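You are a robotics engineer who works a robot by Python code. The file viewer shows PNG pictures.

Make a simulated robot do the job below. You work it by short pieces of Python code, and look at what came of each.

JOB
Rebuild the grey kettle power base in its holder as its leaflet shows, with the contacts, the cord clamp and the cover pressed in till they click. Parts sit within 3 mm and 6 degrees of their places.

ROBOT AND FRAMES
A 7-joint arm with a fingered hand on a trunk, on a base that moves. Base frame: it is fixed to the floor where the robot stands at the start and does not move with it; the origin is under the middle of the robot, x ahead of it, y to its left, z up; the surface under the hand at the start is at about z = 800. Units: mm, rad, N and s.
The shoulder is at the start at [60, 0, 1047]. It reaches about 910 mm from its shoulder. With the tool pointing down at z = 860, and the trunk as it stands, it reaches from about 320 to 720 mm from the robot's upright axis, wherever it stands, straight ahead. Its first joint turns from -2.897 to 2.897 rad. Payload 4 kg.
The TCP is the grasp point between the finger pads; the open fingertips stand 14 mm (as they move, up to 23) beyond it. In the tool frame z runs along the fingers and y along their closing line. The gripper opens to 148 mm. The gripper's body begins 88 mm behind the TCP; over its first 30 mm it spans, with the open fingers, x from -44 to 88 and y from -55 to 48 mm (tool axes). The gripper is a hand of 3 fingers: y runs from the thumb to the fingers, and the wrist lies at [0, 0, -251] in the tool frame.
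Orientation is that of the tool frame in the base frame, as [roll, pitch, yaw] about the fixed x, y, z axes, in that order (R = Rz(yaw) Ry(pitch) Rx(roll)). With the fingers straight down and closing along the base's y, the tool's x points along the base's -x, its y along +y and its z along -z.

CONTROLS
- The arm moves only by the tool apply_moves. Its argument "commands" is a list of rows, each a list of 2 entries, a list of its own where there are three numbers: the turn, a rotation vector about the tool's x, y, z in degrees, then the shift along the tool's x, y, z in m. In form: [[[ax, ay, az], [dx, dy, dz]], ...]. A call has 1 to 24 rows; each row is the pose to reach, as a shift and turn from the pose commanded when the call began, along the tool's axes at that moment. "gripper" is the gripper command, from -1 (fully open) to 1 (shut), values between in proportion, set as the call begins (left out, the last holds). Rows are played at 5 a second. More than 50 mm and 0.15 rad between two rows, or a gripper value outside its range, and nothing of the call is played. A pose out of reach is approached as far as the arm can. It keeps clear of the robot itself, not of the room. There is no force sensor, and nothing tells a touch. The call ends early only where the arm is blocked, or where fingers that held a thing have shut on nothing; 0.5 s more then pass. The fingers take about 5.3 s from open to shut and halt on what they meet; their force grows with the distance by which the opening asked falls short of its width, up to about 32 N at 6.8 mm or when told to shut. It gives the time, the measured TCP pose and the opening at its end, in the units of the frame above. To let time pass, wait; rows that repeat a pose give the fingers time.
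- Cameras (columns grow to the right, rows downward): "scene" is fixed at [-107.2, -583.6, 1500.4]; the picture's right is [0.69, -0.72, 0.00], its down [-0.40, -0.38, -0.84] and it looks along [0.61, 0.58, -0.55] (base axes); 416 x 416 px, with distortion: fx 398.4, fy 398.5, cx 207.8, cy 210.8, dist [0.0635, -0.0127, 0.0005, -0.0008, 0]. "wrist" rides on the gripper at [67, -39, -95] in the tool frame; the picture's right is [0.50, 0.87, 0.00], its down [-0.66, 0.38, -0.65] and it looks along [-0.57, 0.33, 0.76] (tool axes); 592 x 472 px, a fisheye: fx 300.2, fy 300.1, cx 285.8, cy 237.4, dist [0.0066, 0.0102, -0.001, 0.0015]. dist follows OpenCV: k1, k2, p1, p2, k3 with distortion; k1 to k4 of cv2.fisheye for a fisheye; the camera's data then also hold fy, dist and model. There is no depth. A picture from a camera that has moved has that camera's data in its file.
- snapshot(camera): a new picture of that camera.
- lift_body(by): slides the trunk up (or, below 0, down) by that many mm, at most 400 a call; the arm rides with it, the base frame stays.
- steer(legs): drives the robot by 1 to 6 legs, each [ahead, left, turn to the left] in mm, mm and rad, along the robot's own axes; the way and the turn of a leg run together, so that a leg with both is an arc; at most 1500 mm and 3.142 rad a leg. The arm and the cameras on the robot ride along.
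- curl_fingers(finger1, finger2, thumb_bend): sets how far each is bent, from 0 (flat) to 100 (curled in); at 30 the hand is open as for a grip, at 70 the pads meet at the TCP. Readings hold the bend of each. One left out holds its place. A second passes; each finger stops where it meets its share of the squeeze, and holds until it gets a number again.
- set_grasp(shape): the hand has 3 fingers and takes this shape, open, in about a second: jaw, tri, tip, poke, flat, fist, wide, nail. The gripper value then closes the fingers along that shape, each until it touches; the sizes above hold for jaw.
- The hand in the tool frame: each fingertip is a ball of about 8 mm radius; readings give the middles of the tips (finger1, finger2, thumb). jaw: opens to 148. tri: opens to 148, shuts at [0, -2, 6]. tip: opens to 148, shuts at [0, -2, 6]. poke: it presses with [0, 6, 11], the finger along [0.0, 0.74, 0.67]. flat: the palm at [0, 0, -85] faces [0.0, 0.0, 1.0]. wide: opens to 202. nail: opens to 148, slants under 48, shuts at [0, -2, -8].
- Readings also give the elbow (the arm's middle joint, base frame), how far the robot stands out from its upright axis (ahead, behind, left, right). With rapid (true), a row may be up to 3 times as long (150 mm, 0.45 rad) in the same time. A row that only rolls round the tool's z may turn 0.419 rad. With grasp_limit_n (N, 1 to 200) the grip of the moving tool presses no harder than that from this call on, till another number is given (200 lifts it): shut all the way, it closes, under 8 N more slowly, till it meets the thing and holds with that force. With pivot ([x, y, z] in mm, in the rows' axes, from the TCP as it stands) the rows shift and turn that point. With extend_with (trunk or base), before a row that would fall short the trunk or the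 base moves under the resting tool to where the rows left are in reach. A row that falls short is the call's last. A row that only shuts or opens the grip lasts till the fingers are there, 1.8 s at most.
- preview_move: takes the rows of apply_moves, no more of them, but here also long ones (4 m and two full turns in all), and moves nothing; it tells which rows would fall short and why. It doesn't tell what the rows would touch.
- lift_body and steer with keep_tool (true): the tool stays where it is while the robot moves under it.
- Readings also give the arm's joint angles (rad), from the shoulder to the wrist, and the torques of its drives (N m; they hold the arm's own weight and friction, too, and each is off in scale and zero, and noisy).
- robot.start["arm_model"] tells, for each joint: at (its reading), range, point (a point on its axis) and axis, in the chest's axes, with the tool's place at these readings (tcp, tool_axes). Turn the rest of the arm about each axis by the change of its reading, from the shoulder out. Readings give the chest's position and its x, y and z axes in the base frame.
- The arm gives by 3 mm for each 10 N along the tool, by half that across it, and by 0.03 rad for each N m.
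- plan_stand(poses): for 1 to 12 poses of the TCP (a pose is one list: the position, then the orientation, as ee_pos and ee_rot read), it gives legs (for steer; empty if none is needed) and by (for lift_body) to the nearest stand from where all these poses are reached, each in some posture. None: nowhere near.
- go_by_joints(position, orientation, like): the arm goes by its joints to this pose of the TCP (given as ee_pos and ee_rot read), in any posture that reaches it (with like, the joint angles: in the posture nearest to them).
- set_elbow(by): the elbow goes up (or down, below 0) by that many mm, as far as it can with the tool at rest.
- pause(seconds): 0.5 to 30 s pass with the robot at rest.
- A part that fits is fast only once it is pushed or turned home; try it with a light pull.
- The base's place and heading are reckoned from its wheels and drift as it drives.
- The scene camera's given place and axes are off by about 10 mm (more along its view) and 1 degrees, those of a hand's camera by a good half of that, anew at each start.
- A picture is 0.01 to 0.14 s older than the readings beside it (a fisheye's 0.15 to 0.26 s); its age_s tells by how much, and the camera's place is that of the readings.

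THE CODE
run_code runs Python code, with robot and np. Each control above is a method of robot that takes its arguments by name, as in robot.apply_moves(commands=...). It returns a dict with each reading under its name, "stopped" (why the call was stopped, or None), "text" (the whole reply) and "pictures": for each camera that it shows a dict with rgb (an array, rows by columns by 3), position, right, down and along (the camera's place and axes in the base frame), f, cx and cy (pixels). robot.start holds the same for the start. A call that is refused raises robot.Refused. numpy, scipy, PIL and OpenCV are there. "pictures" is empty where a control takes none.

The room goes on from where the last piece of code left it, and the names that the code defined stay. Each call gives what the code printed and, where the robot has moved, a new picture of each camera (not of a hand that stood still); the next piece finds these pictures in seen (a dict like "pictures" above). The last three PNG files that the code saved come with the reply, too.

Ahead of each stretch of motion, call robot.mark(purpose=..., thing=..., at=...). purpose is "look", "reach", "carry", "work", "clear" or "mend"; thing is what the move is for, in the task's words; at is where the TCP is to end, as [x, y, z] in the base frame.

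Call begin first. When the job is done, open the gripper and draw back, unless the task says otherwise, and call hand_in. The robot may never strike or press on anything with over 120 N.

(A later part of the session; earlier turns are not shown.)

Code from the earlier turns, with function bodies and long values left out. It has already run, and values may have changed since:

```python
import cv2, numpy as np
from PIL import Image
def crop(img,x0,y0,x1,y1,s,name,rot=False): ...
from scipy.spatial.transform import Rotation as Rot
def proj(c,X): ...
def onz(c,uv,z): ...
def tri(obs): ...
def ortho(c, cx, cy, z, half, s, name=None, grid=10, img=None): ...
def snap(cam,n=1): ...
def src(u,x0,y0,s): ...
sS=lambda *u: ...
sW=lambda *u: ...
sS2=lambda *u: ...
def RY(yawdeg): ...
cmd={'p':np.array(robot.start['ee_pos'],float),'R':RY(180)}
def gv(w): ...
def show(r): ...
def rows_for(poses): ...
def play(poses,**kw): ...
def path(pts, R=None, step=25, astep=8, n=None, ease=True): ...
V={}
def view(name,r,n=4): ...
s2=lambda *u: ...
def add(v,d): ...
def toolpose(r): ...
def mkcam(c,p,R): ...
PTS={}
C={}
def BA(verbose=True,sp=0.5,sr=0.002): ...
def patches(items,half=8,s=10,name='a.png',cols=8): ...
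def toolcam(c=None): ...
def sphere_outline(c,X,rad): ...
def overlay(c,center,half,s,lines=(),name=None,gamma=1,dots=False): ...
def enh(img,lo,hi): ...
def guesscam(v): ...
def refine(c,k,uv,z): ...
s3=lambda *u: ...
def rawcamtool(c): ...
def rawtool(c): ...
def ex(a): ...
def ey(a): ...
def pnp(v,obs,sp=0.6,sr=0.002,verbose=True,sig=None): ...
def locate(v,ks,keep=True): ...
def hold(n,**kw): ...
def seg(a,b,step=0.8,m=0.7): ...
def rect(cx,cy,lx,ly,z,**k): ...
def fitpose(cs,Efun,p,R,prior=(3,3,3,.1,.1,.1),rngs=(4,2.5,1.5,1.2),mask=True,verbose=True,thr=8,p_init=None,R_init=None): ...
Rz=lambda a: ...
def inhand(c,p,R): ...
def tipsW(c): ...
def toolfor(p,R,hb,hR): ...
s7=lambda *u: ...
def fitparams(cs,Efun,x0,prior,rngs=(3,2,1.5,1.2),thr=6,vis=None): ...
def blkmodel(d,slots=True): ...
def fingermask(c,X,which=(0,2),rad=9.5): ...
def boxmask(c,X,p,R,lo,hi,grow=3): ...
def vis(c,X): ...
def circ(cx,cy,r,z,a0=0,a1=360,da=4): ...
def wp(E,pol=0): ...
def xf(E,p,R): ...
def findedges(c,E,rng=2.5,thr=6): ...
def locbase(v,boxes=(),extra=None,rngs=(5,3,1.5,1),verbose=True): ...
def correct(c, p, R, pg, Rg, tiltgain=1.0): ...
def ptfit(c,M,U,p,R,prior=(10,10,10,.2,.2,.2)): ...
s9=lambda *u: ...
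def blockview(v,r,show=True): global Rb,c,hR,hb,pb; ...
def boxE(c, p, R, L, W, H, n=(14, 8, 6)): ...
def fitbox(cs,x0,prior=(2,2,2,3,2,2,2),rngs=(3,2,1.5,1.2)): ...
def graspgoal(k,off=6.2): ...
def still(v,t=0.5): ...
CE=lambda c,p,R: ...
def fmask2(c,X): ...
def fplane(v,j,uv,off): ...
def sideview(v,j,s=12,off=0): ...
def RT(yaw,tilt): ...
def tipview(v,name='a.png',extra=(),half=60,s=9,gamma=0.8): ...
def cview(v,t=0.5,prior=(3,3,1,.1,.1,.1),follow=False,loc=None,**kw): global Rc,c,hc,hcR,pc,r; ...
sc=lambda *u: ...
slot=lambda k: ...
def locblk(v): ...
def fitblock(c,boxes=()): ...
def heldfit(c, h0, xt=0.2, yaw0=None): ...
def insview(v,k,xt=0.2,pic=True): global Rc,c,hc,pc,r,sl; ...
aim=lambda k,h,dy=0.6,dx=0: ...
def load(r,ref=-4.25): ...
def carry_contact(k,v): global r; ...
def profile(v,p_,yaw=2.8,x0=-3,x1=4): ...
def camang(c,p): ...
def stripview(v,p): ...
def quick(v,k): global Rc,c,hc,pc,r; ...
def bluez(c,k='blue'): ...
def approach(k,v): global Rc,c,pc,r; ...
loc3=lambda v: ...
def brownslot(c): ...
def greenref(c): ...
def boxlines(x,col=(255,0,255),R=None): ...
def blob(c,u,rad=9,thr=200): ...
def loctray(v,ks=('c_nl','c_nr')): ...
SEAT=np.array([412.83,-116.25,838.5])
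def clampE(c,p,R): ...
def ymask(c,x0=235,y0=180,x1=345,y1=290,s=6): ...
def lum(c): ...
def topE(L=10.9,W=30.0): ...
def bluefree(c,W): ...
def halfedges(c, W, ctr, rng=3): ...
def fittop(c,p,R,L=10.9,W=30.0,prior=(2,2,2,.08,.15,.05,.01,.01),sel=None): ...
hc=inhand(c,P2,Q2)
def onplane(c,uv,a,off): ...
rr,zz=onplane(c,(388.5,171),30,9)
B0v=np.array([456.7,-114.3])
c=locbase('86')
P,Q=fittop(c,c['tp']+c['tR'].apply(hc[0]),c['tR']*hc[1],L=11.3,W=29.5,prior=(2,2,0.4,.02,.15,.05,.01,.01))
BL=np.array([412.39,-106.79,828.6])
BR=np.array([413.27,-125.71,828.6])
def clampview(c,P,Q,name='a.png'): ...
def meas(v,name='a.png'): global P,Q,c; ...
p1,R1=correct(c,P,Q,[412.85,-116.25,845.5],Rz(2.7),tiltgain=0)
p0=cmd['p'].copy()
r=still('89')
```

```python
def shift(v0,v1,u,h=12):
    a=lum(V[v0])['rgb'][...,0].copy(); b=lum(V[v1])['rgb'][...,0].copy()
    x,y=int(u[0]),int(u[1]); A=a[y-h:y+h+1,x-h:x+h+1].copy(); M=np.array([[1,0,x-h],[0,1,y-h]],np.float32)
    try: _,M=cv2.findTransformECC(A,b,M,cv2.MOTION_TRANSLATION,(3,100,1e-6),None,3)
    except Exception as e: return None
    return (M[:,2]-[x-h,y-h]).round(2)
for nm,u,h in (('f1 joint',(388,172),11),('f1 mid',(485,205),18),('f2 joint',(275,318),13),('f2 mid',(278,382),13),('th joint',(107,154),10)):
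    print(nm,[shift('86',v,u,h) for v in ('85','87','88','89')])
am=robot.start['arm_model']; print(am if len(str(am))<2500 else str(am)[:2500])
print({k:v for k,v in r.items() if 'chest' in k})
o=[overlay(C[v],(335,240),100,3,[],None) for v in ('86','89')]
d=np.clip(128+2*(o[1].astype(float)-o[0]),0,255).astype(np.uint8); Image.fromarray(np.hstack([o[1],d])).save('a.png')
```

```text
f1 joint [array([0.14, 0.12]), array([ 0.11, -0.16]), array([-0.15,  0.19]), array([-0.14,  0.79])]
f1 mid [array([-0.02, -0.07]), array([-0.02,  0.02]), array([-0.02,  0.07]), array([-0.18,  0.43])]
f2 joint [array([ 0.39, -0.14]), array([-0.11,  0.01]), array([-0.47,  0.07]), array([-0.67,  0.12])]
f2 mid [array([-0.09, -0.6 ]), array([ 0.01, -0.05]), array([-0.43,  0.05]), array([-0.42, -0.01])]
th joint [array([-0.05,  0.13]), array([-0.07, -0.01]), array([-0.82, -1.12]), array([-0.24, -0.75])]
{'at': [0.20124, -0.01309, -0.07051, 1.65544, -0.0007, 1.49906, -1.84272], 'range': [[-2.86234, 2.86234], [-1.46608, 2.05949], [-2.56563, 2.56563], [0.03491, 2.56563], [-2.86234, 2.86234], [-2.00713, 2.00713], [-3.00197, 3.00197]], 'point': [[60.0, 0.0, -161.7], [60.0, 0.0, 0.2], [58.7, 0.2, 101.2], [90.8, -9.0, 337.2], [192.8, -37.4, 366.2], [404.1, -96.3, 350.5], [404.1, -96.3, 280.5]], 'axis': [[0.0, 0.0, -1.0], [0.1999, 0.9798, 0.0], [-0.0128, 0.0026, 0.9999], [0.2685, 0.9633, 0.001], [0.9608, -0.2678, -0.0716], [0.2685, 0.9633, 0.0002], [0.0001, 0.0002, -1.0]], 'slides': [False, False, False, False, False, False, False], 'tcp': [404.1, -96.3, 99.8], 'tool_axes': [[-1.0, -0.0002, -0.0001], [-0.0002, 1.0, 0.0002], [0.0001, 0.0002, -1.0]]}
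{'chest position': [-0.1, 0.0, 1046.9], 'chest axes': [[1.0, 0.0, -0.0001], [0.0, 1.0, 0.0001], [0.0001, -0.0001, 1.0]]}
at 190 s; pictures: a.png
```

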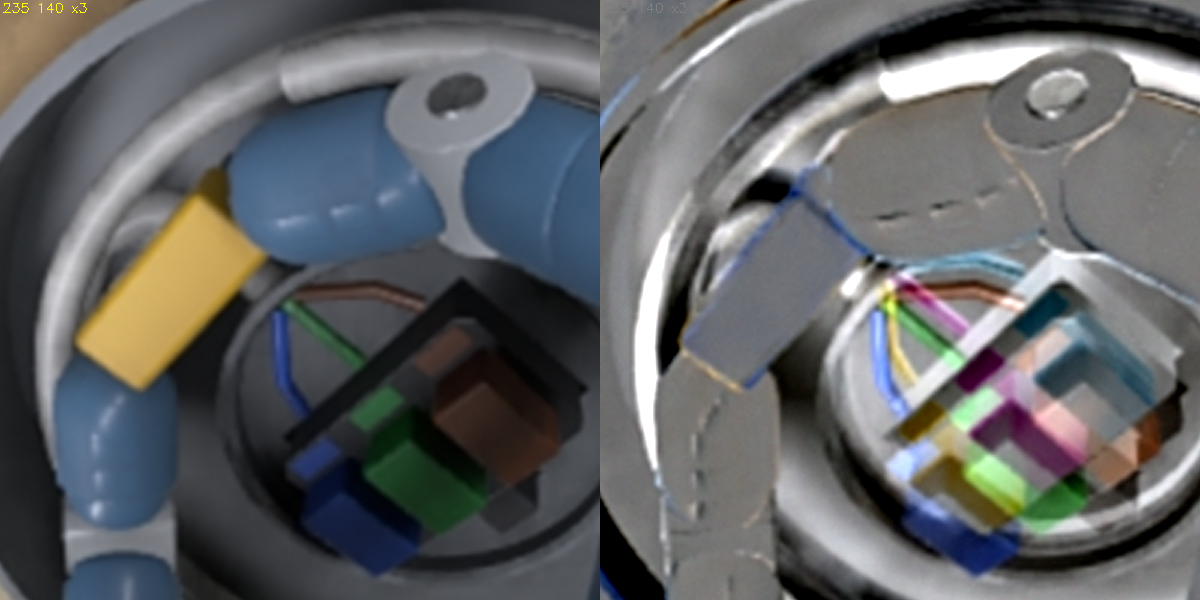

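```python
def chain(q):
    Pp=np.array(am['point'],float); A=np.array(am['axis'],float); T=np.array(am['tcp'],float)
    for i in range(7):
        Rr=Rot.from_rotvec(A[i]*(q[i]-am['at'][i]))
        for j in range(i+1,7): Pp[j]=Pp[i]+Rr.apply(Pp[j]-Pp[i]); A[j]=Rr.apply(A[j])
        T=Pp[i]+Rr.apply(T-Pp[i])
    o=np.array([0,0,1046.9]); return Pp+o,A,T+o
def tqavg(n=12): return np.mean([robot.snapshot(camera='scene')['joint torques'] for i in range(n)],0)
try:
    t1=tqavg()
except Exception as e:
    print('err',e); t1=np.array([-0.82,-13.36,0.84,-3.15,0.13,0.635,-0.095])
t0=np.mean([[-0.43, -14.23, 0.37, -4.18, -0.07, 0.48, -0.06],[-0.18, -14.3, 0.54, -4.23, 0.01, 0.4, -0.11],[-0.52, -14.08, 0.49, -4.07, -0.09, 0.47, -0.06],[-0.44, -13.85, 0.26, -3.82, -0.08, 0.4, -0.05]],0)
print(t1.round(2),(t1-t0).round(2))
Pp,A,T=chain(r['joint angles']); sg=np.array([.12,.15,.1,.12,.03,.03,.02])
for nm,X in (('cord at f1 joint',[423,-70,838]),('cord at f1 link',[414,-84,836]),('left pin',BL),('right pin',BR),('f2 joint',[434,-154,830])):
    J=np.array([np.cross(A[i],(np.array(X)-Pp[i])/1000) for i in range(7)])
    F=np.linalg.lstsq(-J/sg[:,None],(t1-t0)/sg,rcond=None)[0]; print(nm,F.round(1),((-J@F-(t1-t0))/sg).round(1))
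```

```text
err 'joint torques'
[ -0.82 -13.36   0.84  -3.15   0.13   0.64  -0.1 ] [-0.43  0.76  0.42  0.93  0.19  0.2  -0.03]
cord at f1 joint [ 1.1 -1.4  1.4] [ 0.   0.4  0.3 -0.5 -0.2 -0.2 -1.2]
cord at f1 link [ 1.2 -1.3  1.4] [ 0.5  0.4 -0.2 -0.4  0.4  0.1 -0.4]
left pin [ 1.1 -1.2  1.4] [ 1.1  0.3 -0.8 -0.6  1.   0.1  0.3]
right pin [ 1.1 -1.1  1.3] [ 1.5  0.2 -1.1 -0.8  1.4  0.1  0.8]
f2 joint [ 1.  -1.   1.3] [ 1.6  0.1 -1.1 -1.2  1.8 -0.   0.4]
at 190 s; pictures: none, as the robot has not moved
```

```python
def about(p,R,ctr,w,d=(0,0,0)):
    dR=Rot.from_rotvec(np.radians(w)); ctr=np.array(ctr,float); return ctr+dR.apply(p-ctr)+d,dR*R
p0,R0=cmd['p'].copy(),cmd['R']; ctr=np.array([412.0,-116.25,829.5])
w=3.0*ex(2.7)-2.0*ey(2.7)
r=play([about(p0,R0,ctr,w*s,[0.1*s,-0.2*s,dz]) for s,dz in ((0.4,0.4),(0.8,0.2),(1,-0.6),(1,-1.5))])
r=still('90'); meas('90')
for nm,u,h in (('f1 joint',(388,172),11),('f2 joint',(275,318),13)): print(nm,shift('86','90',u,h))
```

```text
t 191.5 pos [403.2, -117.9, 834.9] cmd [ 403.7 -116.9  835.8] rot [-161.34   -2.64   95.51] w 50.7 bend [67.0, 67.0, 39.0] stopped None
   tips [[22.2, 10.6, -9.1], [-20.9, 8.6, -9.2], [0.4, -52.0, -0.7]] tq [-0.86, -12.9, 0.73, -2.87, 0.1, 0.81, -0.03]
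t 192.0 pos [403.1, -117.9, 834.9] cmd [ 403.7 -116.9  835.8] rot [-161.34   -2.64   95.51] w 50.7 bend [67.0, 67.0, 39.0] stopped None
   tips [[22.2, 10.6, -9.1], [-20.9, 8.6, -9.2], [0.4, -52.0, -0.7]] tq [-0.71, -13.12, 0.78, -2.85, 0.12, 0.9, -0.07]
view 90 tool [ 404.53 -117.28  834.22] [-161.28   -2.67   95.58] tp-cmd [ 0.82 -0.36 -1.57] d [ 1.1  0.3 -0.8  0.2  0.8  0.5] n 124 rms 0.16
top [ 412.64 -117.82  840.07] [ 2.26 -0.96  2.68] LW 11.3 29.5 sd [0.04 0.14 0.24] [0.22 0.61 0.12] 98 rms 0.29
   inhand [-1.05  5.7  -8.17] (array([291.84, 238.35]), 1753.6, np.float64(-48.37)) pin tips off [ 0.03 -0.97] load 4.7
f1 joint [0.06 1.09]
f2 joint [-0.24  0.13]
at 192 s; pictures: scene, wrist, a.png
```

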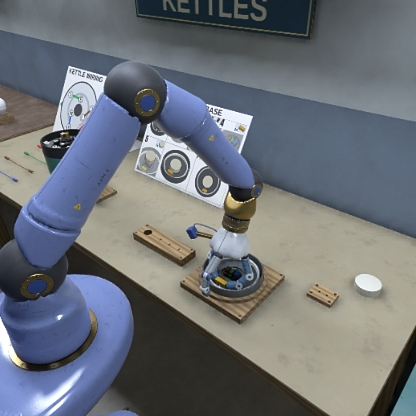

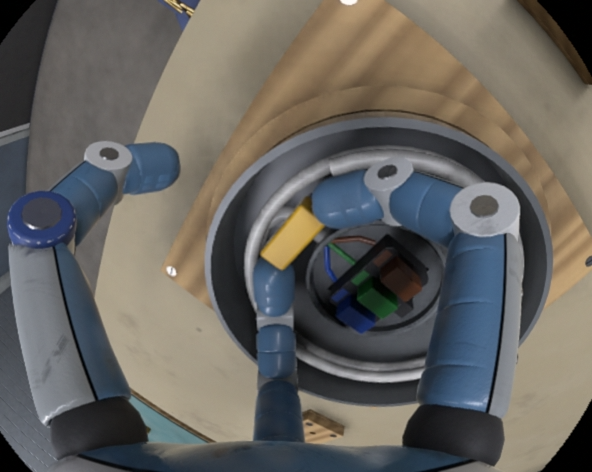

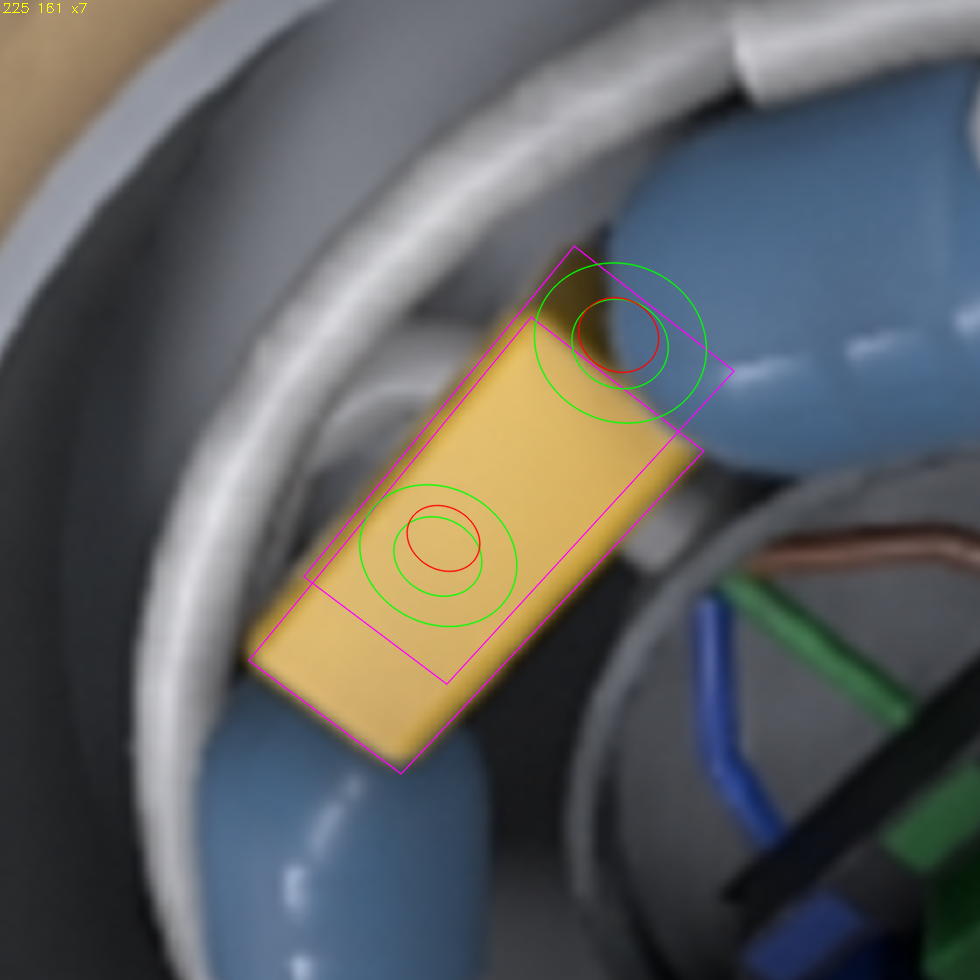

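```python
robot.mark(purpose='work',thing='cord clamp',at=[403.,-117.,833.])
p0,R0=cmd['p'].copy(),cmd['R']; ctr=np.array([412.0,-116.25,831.5])
w=0.5*ex(2.7)-3.5*ey(2.7)
r=play([about(p0,R0,ctr,w*s,[0.1*s,0.1*s,dz]) for s,dz in ((0.4,-0.2),(0.8,-0.8),(1,-1.6),(1,-2.3))])
r=still('91'); meas('91')
for nm,u,h in (('f1 joint',(388,172),11),('f2 joint',(275,318),13)): print(nm,shift('86','91',u,h))
print('by tool',c['tp']+c['tR'].apply(hc[0]))
```

```text
t 193.1 pos [402.6, -117.6, 832.4] cmd [ 403.6 -116.9  833. ] rot [-164.67   -3.32   95.63] w 50.0 bend [67.0, 68.0, 39.0] stopped None
   tips [[22.2, 10.6, -9.1], [-20.9, 8.6, -9.2], [0.4, -52.0, -0.7]] tq [-0.17, -12.36, 0.67, -3.0, -0.06, 0.36, -0.05]
t 193.6 pos [402.6, -117.5, 832.4] cmd [ 403.6 -116.9  833. ] rot [-164.67   -3.32   95.63] w 50.0 bend [67.0, 68.0, 39.0] stopped None
   tips [[22.2, 10.6, -9.1], [-20.9, 8.6, -9.2], [0.4, -52.0, -0.7]] tq [-0.51, -12.33, 0.7, -3.13, 0.02, 0.48, -0.03]
view 91 tool [ 405.01 -117.18  832.32] [-164.61   -3.38   95.66] tp-cmd [ 1.45 -0.31 -0.65] d [1.8 0.  0.1 0.1 1.3 0.3] n 112 rms 0.21
top [ 412.61 -117.12  839.91] [ 3.05 -2.51  2.86] LW 11.3 29.5 sd [0.05 0.13 0.23] [0.2  0.59 0.11] 98 rms 0.27
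   inhand [-0.25  5.28 -9.35] (array([292.43, 239.08]), 1714.9, np.float64(-48.54)) pin tips off [ 0.4  -0.04] load 3.7
f1 joint [-0.24  0.23]
f2 joint [-0.38  0.25]
by tool [ 412.34469733 -117.05597349  839.54884175]
at 194 s; pictures: scene, wrist, a.png
```

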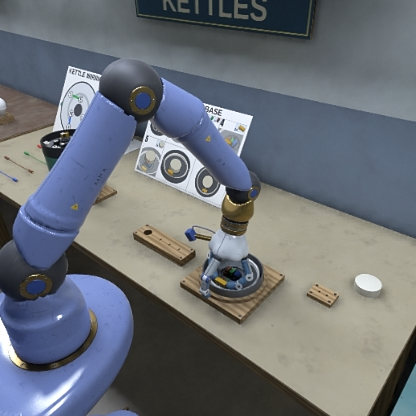

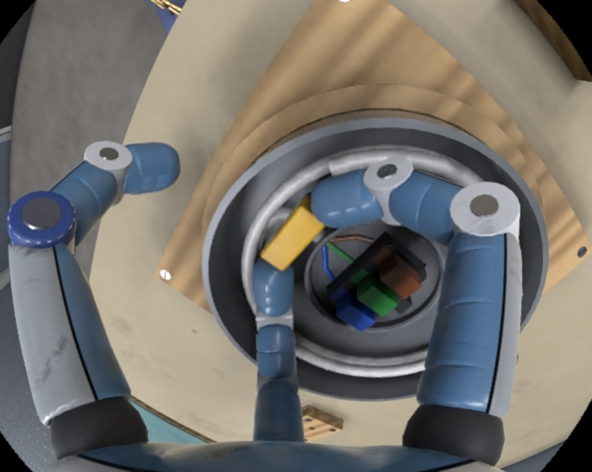

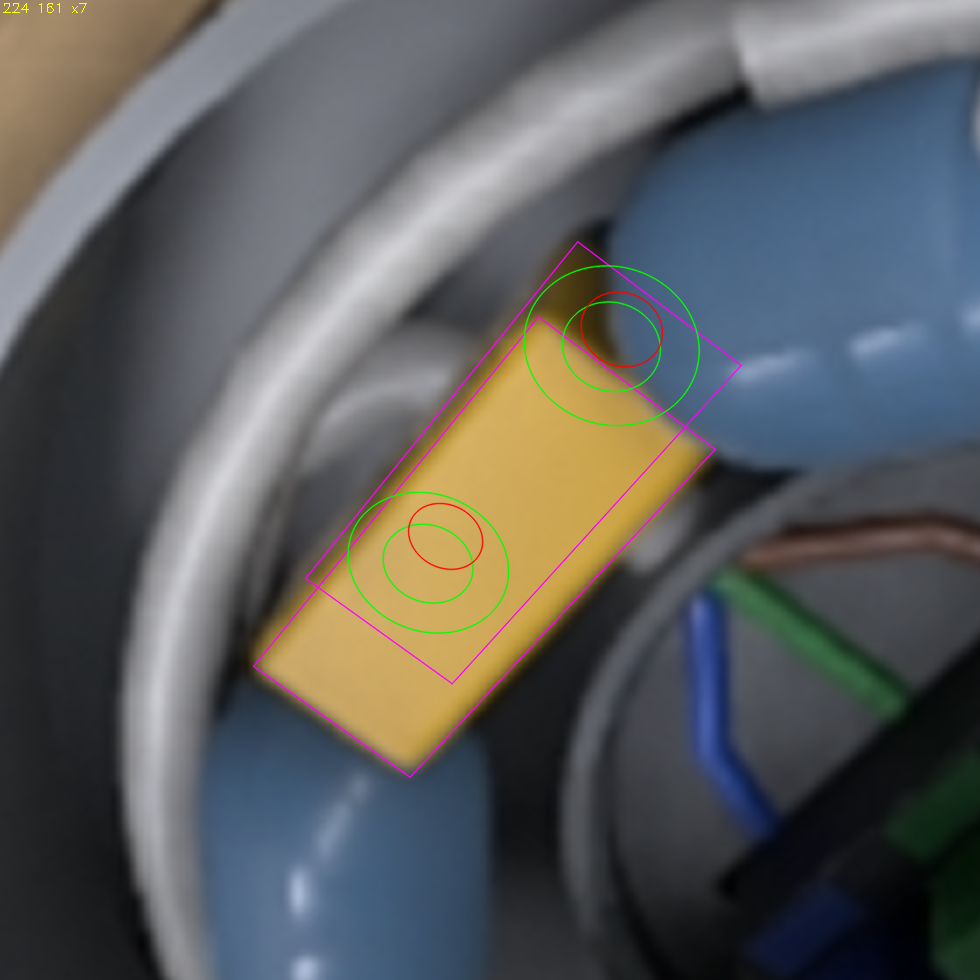

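```python
p0,R0=cmd['p'].copy(),cmd['R']
def stage(s,dz):
    p,R=about(p0,R0,[415.5,-116,839],-4.0*s*ey(2.7),[0.4*s,0,0])
    return about(p,R,[412,-130.5,829],-3.2*s*ex(2.7),[0,0,dz])
r=play([stage(s,dz) for s,dz in ((0.35,0),(0.7,-0.3),(1,-0.9),(1,-1.8),(1,-2.5))])
r=still('92'); meas('92')
for nm,u,h in (('f1 joint',(388,172),11),('f2 joint',(275,318),13)): print(nm,shift('86','92',u,h))
print('by tool',c['tp']+c['tR'].apply(hc[0]))
```

```text
t 194.8 pos [403.6, -118.1, 830.3] cmd [ 404.4 -116.7  828.9] rot [-168.79   -0.34   95.74] w 51.2 bend [67.0, 68.0, 39.0] stopped None
   tips [[20.9, 10.3, -11.1], [-21.3, 8.7, -10.2], [0.4, -52.0, -0.7]] tq [-0.96, -8.87, 1.46, -0.95, 0.19, 0.74, -0.21]
t 195.3 pos [403.6, -118.1, 830.2] cmd [ 404.4 -116.7  828.9] rot [-168.91   -0.46   95.74] w 50.8 bend [67.0, 68.0, 38.0] stopped None
   tips [[20.9, 10.3, -11.1], [-21.3, 8.7, -10.2], [0.4, -52.0, -0.7]] tq [-1.36, -9.46, 1.38, -0.72, 0.14, 0.77, -0.17]
view 92 tool [ 405.72 -118.15  829.8 ] [-168.77   -0.44   95.76] tp-cmd [ 1.32 -1.46  0.94] d [ 1.7 -0.2 -0.5 -0.   1.6  0.4] n 119 rms 0.16
top [ 413.56 -118.77  838.45] [ 0.37 -6.83  0.48] LW 11.3 29.5 sd [0.08 0.16 0.24] [0.23 0.72 0.12] 98 rms 0.29
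   inhand [ -1.34   5.89 -10.  ] (array([292.98, 242.59]), 1636.6, np.float64(-43.63)) pin tips off [ 2.51 -2.41] load 11.8
f1 joint [0.38 3.56]
f2 joint [ 0.42 -0.06]
by tool [ 412.47667745 -117.70553681  837.55996639]
at 195 s; pictures: scene, wrist, a.png
```

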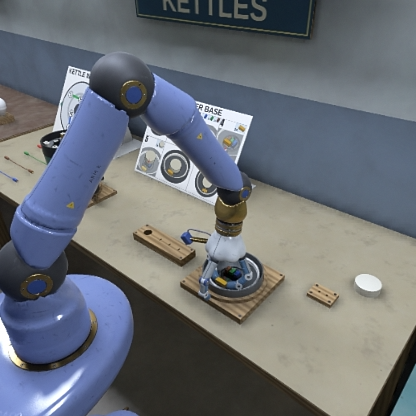

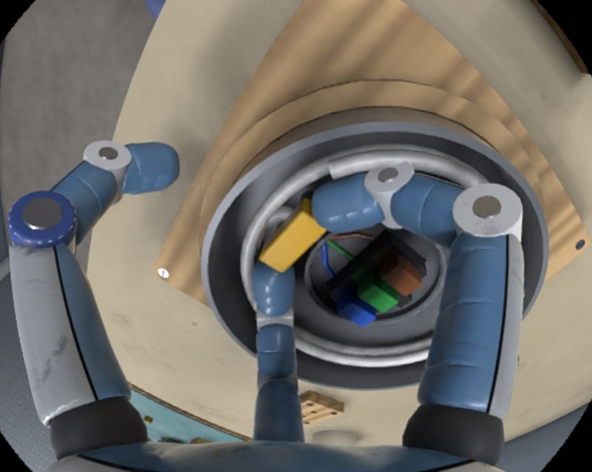

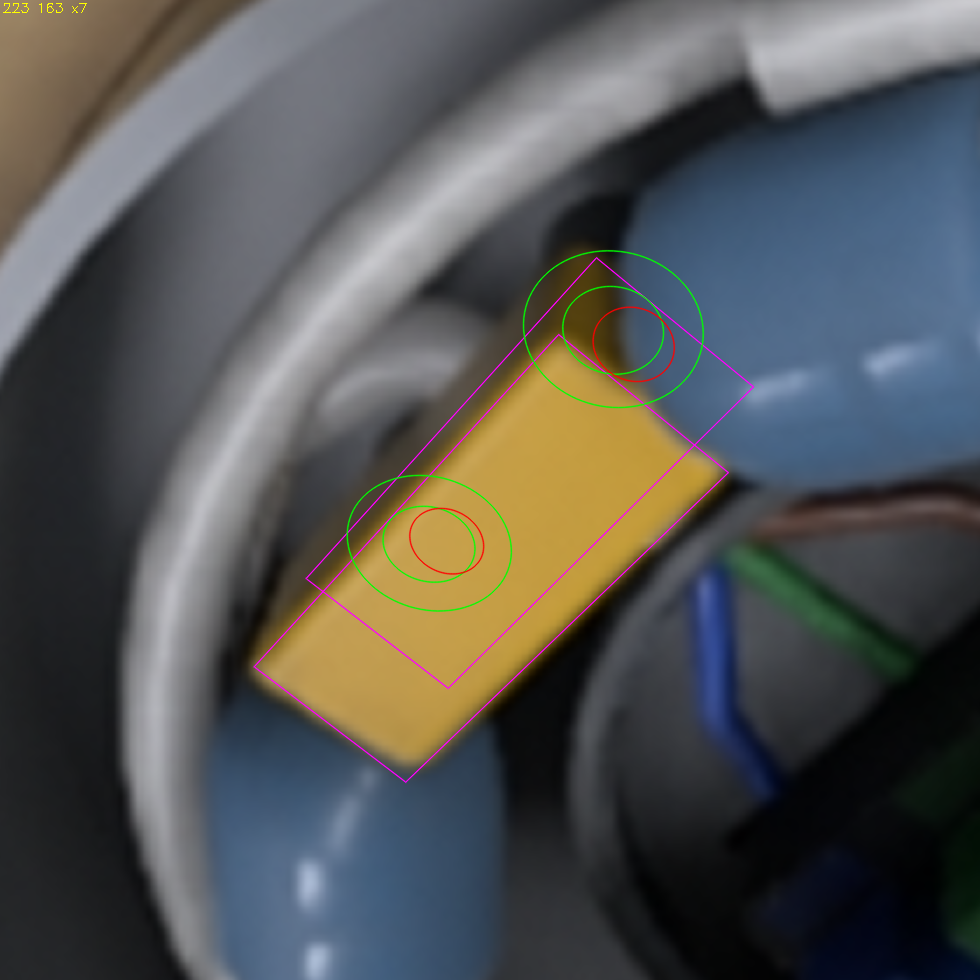

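```python
for v in ('87','89','90','91','92'):
    c=C[v]; print(v,end=' ')
    P,Q=fittop(c,c['tp']+c['tR'].apply(hc[0])+[0,0,0.5],c['tR']*hc[1],L=11.3,W=29.5,prior=(2,2,1.5,.2,.2,.1,.01,.01))
o=[]
for v in ('87','90','91','92'):
    d=lum(C[v]); d['rgb']=(255*(enh(d['rgb'],10,215)/255.)**0.6).astype(np.uint8)
    o.append(overlay(d,(292,235),50,5,[],None))
Image.fromarray(np.vstack([np.hstack(o[:2]),np.hstack(o[2:])])).save('a.png')
clampview(c,P,Q,'b.png')
s=snap('scene',6); crop(s['rgb'],195,240,265,310,12,'c.png')
```

```text
87 top [ 412.97 -115.98  845.47] [-0.07  1.23  2.98] LW 11.3 29.5 sd [0.04 0.19 0.29] [0.27 0.66 0.11] 98 rms 0.3
89 top [ 412.85 -116.91  843.03] [1.1  0.04 2.45] LW 11.3 29.5 sd [0.04 0.18 0.28] [0.25 0.63 0.11] 98 rms 0.29
90 top [ 412.75 -118.19  839.44] [ 1.67 -1.88  2.69] LW 11.3 29.5 sd [0.05 0.17 0.29] [0.26 0.68 0.12] 98 rms 0.29
91 top [ 412.56 -116.99  840.13] [ 3.21 -2.17  2.89] LW 11.3 29.5 sd [0.06 0.16 0.28] [0.23 0.6  0.11] 98 rms 0.27
92 top [ 412.51 -116.41  841.76] [2.86 0.54 1.36] LW 11.3 29.5 sd [0.1  0.21 0.31] [0.23 0.53 0.14] 98 rms 0.26
at 195 s; pictures: a.png, b.png, c.png
```

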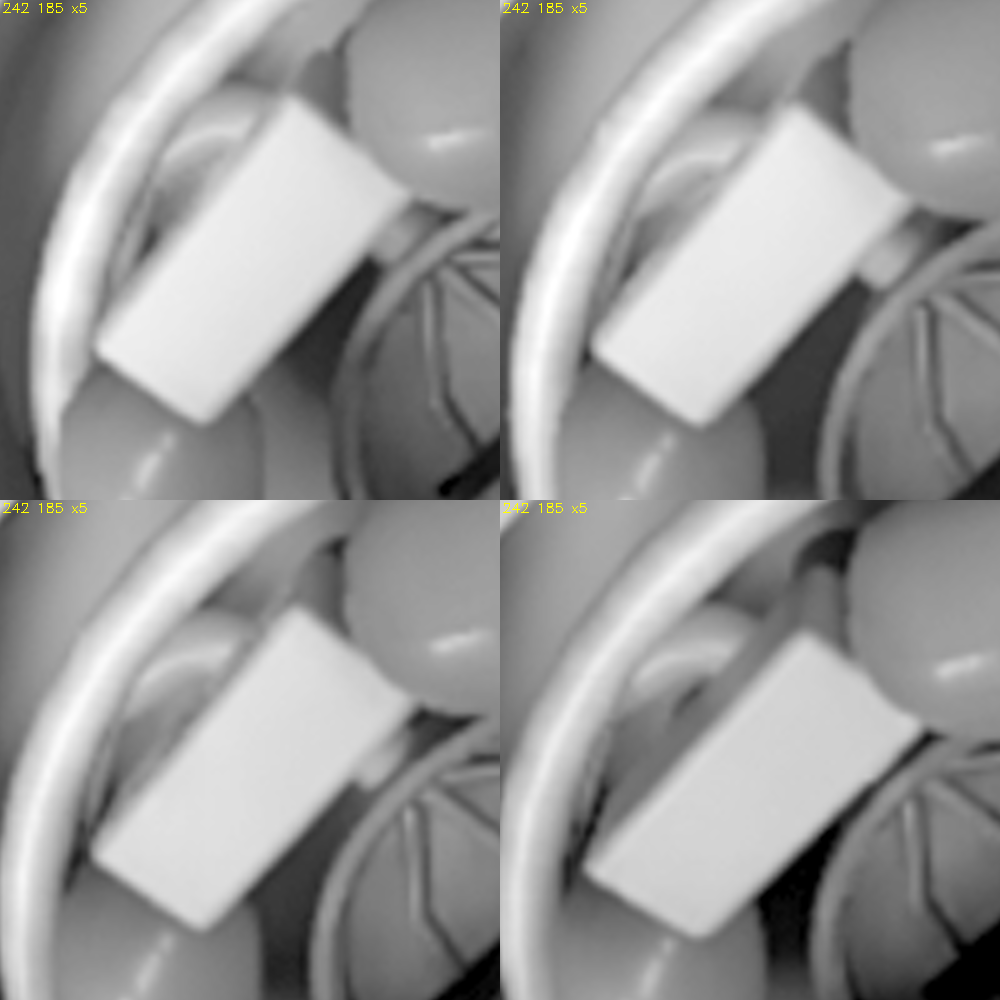

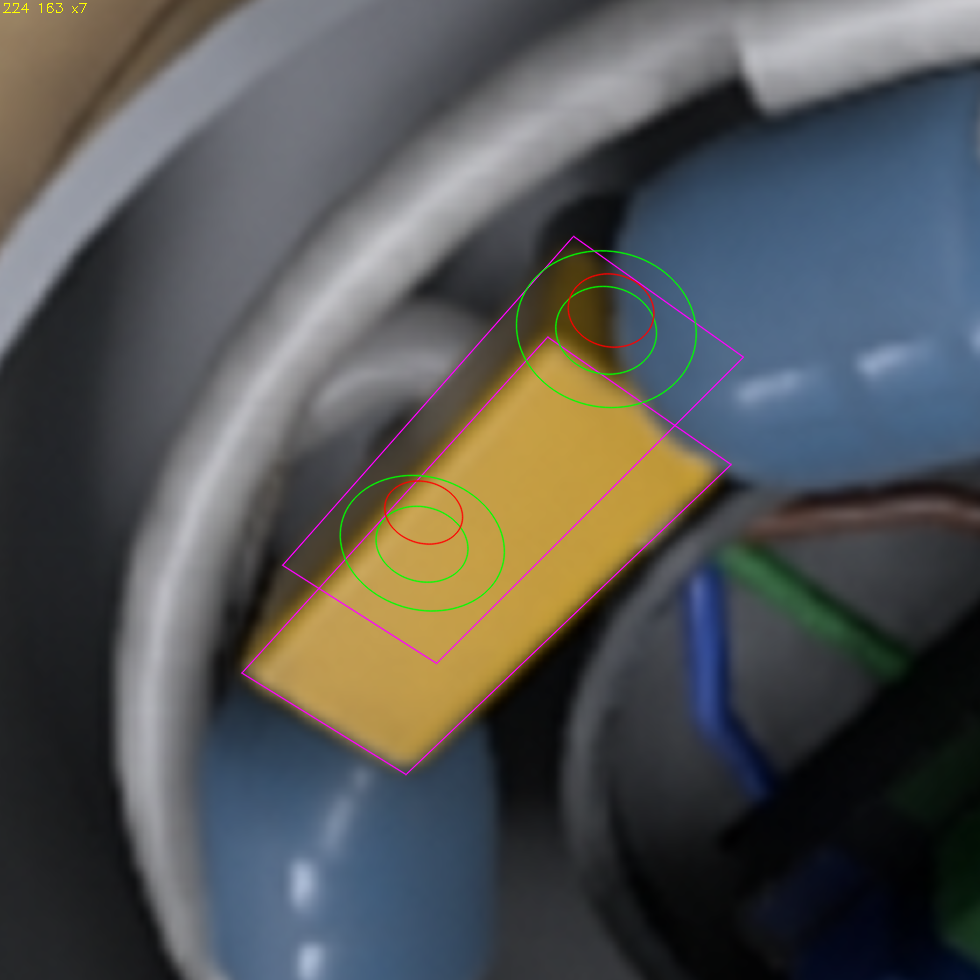

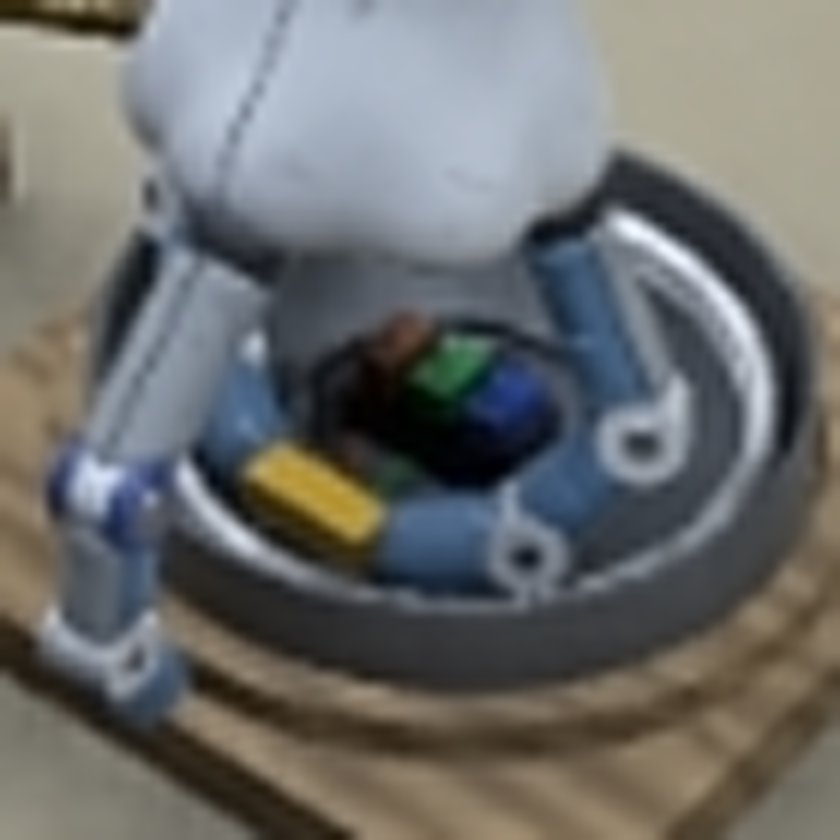

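```python
ball=np.array([22.2,10.0,-9.1]); jt=np.array([rr*np.cos(np.pi/6),rr*np.sin(np.pi/6),zz]) if False else np.array([39.4,22.7,-14.0])
def cordd(X,zc=837,rc=57.5,aend=149.5):
    a=np.degrees(np.arctan2(X[1]-B0v[1],X[0]-B0v[0])); a=min(a,aend)
    return np.linalg.norm(X-np.r_[B0v+rc*np.array([np.cos(np.radians(a)),np.sin(np.radians(a))]),zc])
for v,df in (('87',-0.16),('88',.19),('89',.79),('90',1.09),('91',.23),('92',3.56)):
    c=C[v]; X=[c['tp']+c['tR'].apply(ball+(jt-ball)*s) for s in (0,.25,.5,.75,1,1.3)]
    print(v,df,[round(cordd(x),1) for x in X],X[0].round(1),X[4].round(1), 'lower coil',round(cordd(X[0],832.5,57,180),1))
# cord end by triangulation
o=[overlay(C[v],np.array([407,-85,837.]),35,7,[(circ(*B0v,57.5,837,100,150.5,1)[:,:3],(255,0,0))],None,gamma=.8) for v in ('86','89','92','11')]
Image.fromarray(np.vstack([np.hstack(o[:2]),np.hstack(o[2:])])).save('a.png')
t0b=t0
for v in ('90','91','92'):
    rr_=V[v]['r']; Pp,A,T=chain(rr_['joint angles']); print(v,rr_['joint torques'],rr_['joint angles'])
Image.fromarray(np.hstack([V['0']['rgb'],V['2']['rgb']])).save('b.png')
```

```text
87 -0.16 [np.float64(13.6), np.float64(13.4), np.float64(13.1), np.float64(12.2), np.float64(10.9), np.float64(9.1)] [415.5 -93.2 844.1] [427.4 -74.8 844.1] lower coil 15.8
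88 0.19 [np.float64(13.5), np.float64(13.1), np.float64(12.8), np.float64(11.9), np.float64(10.4), np.float64(8.0)] [415.9 -94.7 840.6] [427.9 -76.2 840.6] lower coil 14.3
89 0.79 [np.float64(13.1), np.float64(12.8), np.float64(12.5), np.float64(11.6), np.float64(10.1), np.float64(7.8)] [415.6 -94.5 840.7] [427.5 -76.1 840.7] lower coil 14.0
90 1.09 [np.float64(12.4), np.float64(12.0), np.float64(11.9), np.float64(11.2), np.float64(10.0), np.float64(8.2)] [414.7 -94.3 840.7] [426.6 -75.9 842. ] lower coil 13.3
91 0.23 [np.float64(12.3), np.float64(12.0), np.float64(11.9), np.float64(11.2), np.float64(10.2), np.float64(8.5)] [414.9 -94.3 839.7] [426.7 -75.9 842.1] lower coil 12.9
92 3.56 [np.float64(12.6), np.float64(11.9), np.float64(11.7), np.float64(10.9), np.float64(9.5), np.float64(7.4)] [415.  -95.  836.9] [426.6 -76.5 839.4] lower coil 11.9
90 [-0.71, -13.12, 0.78, -2.85, 0.12, 0.9, -0.07] [0.319, 0.585, 0.052, 1.906, -0.124, 0.976, -0.288]
91 [-0.51, -12.33, 0.7, -3.13, 0.02, 0.48, -0.03] [0.347, 0.557, 0.065, 1.953, -0.103, 0.904, -0.319]
92 [-1.36, -9.46, 1.38, -0.72, 0.14, 0.77, -0.17] [0.325, 0.513, 0.051, 2.028, -0.127, 0.789, -0.281]
at 195 s; pictures: a.png, b.png
```

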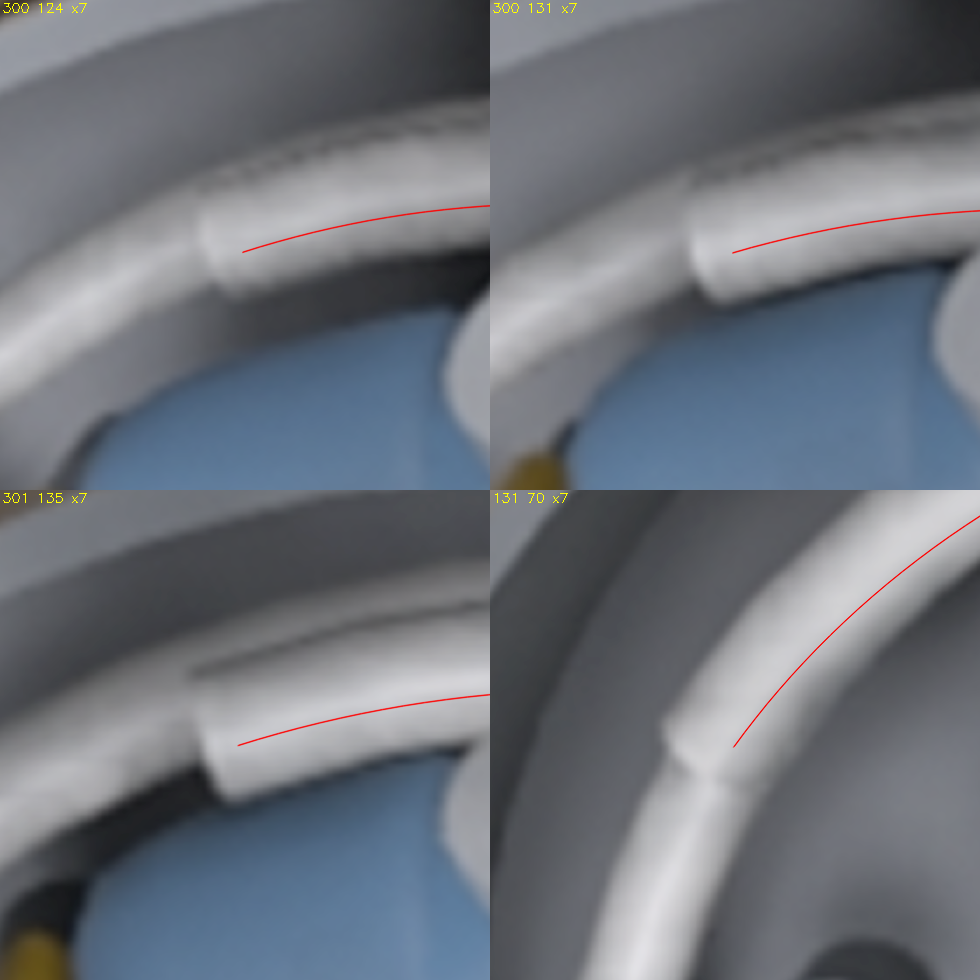

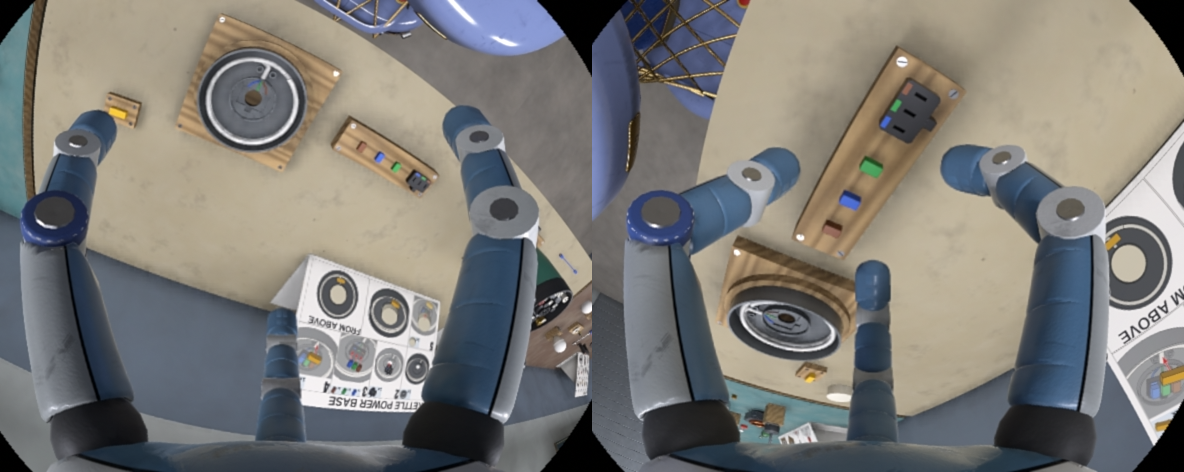

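```python
c=C['92']
sel=lambda E:~((E[:,1]>14)&(E[:,0]>-1)&(E[:,0]<4.2))
Pa,Qa=fittop(c,np.array([412.8,-116.3,841.]),Rz(2.7),L=11.3,W=29.5,prior=(2,2,2,.001,.001,.001,.01,.01),sel=sel)
Pb,Qb=fittop(c,np.array([412.8,-116.3,841.]),Rz(2.7),L=11.3,W=29.5,prior=(2,2,2,.2,.2,.1,.01,.01),sel=sel)
Pc,Qc=fittop(c,np.array([412.8,-116.3,841.]),Rz(2.7),L=11.3,W=29.5,prior=(2,2,2,.2,.2,.1,1,.01),sel=sel)
d=dict(c); d['rgb']=(255*(enh(c['rgb'],5,215)/255.)**0.55).astype(np.uint8)
o=[overlay(d,(292,235),50,5,L,None) for L in ([],boxlines(np.r_[Pa,0,11.3,29.5,9.75],R=Qa),boxlines(np.r_[Pb,0,11.3,29.5,9.75],R=Qb),boxlines(np.r_[SEAT,2.7,11.3,29.5,9.75]))]
Image.fromarray(np.vstack([np.hstack(o[:2]),np.hstack(o[2:])])).save('a.png')
crop(V['0']['rgb'],285,335,365,410,12,'b.png',rot=True)
s0=robot.start['pictures']['scene']['rgb']; crop(s0,195,100,260,165,14,'c.png')
```

```text
top [ 413.5  -118.16  838.95] [0.07 0.   2.56] LW 11.3 29.5 sd [0.05 0.09 0.13] [0.06 0.06 0.05] 85 rms 0.34
top [ 412.28 -115.85  842.49] [3.2  1.84 1.59] LW 11.3 29.5 sd [0.1  0.21 0.3 ] [0.22 0.47 0.11] 86 rms 0.18
top [ 412.76 -116.81  841.05] [2.   2.5  1.14] LW 11.54 29.5 sd [0.37 0.75 1.13] [0.96 0.66 0.34] 86 rms 0.18
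at 195 s; pictures: a.png, b.png, c.png
```

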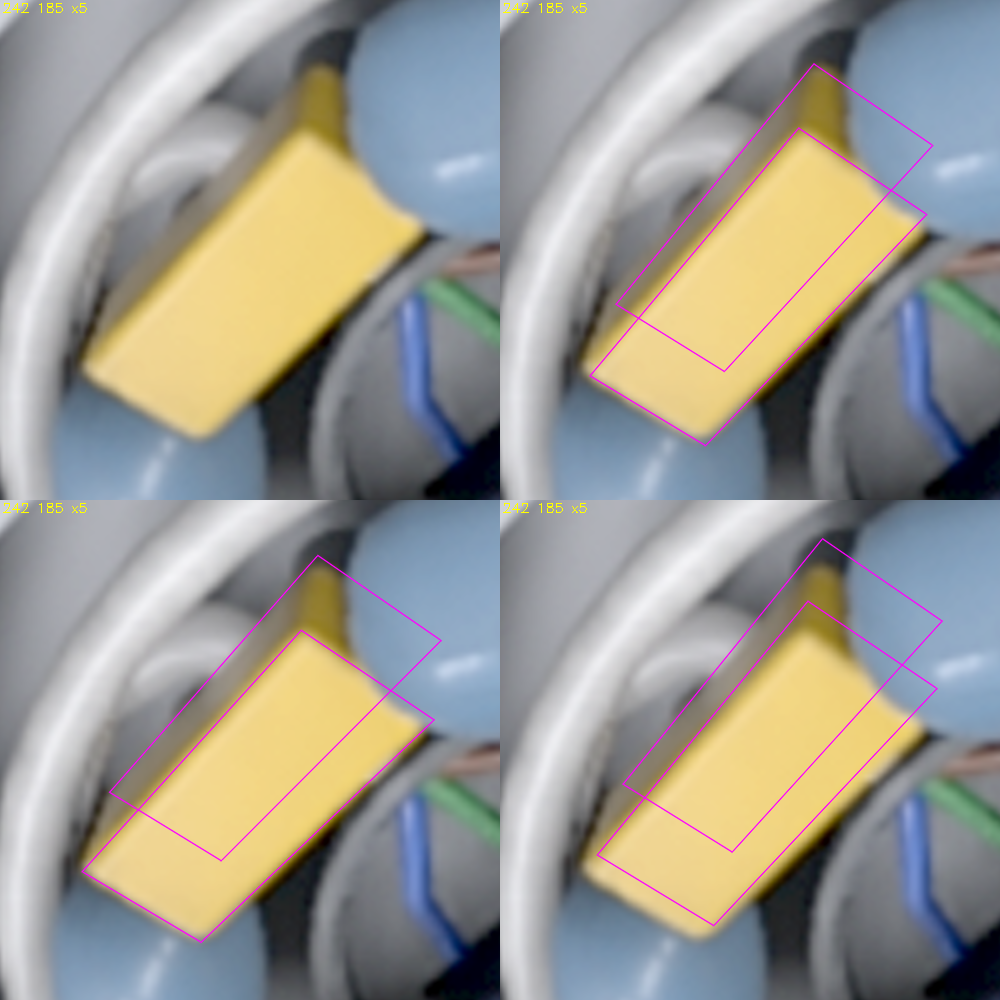

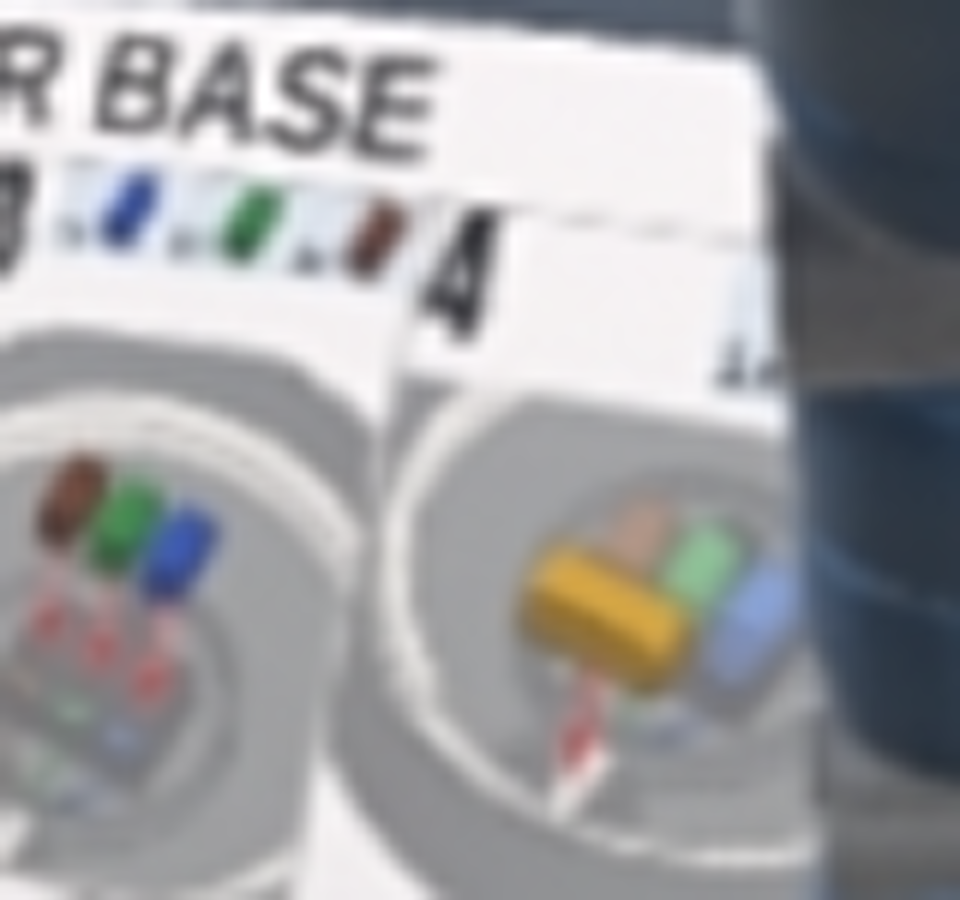

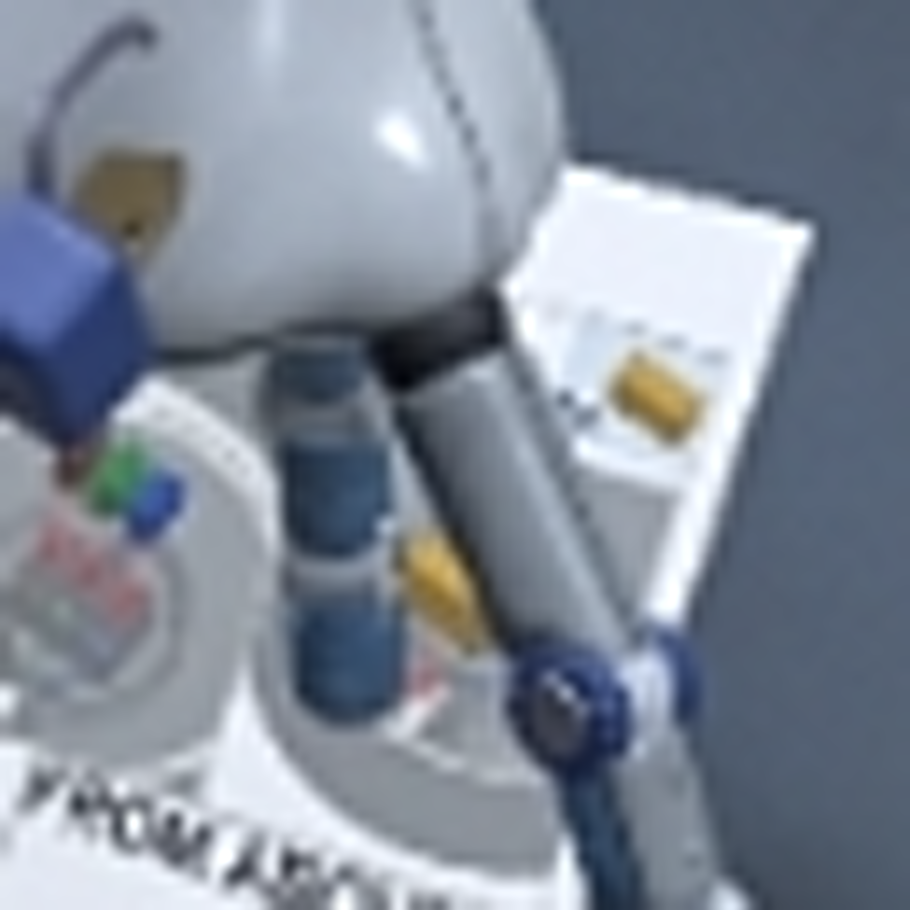

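```python
for v in ('86','87','91','92'):
    c=C[v]
    for k in ('h_nr','h_fr'):
        u=proj(c,PTS[k])
        if u[0]<583:
            uu=refine(c,k,u,PTS[k][2]); print(v,k,(onz(c,np.array([uu]),PTS[k][2])-PTS[k]).round(2))
o=[]
for v in ('7','11','86','92'):
    d=dict(C[v]); d['rgb']=(255*(enh(d['rgb'],5,215)/255.)**0.55).astype(np.uint8)
    L=[(circ(b[0],b[1],5,z,0,364)[:,:3],col) for b in (BL,BR) for z,col in ((828.6,(0,255,0)),(821.5,(255,0,0)))]+[(circ(*B0v,r_,828,100,260)[:,:3],(0,255,255)) for r_ in (30.3,32)]
    o.append(overlay(d,np.array([416,-114,828.]),50,5,L,None))
Image.fromarray(np.vstack([np.hstack(o[:2]),np.hstack(o[2:])])).save('a.png')
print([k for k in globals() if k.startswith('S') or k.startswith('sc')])
```

```text
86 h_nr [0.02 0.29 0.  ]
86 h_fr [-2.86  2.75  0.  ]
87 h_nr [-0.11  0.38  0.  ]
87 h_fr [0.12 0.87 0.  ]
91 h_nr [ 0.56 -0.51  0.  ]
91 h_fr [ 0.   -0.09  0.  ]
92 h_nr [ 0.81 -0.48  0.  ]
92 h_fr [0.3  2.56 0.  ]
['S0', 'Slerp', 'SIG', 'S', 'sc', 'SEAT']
at 195 s; pictures: a.png
```

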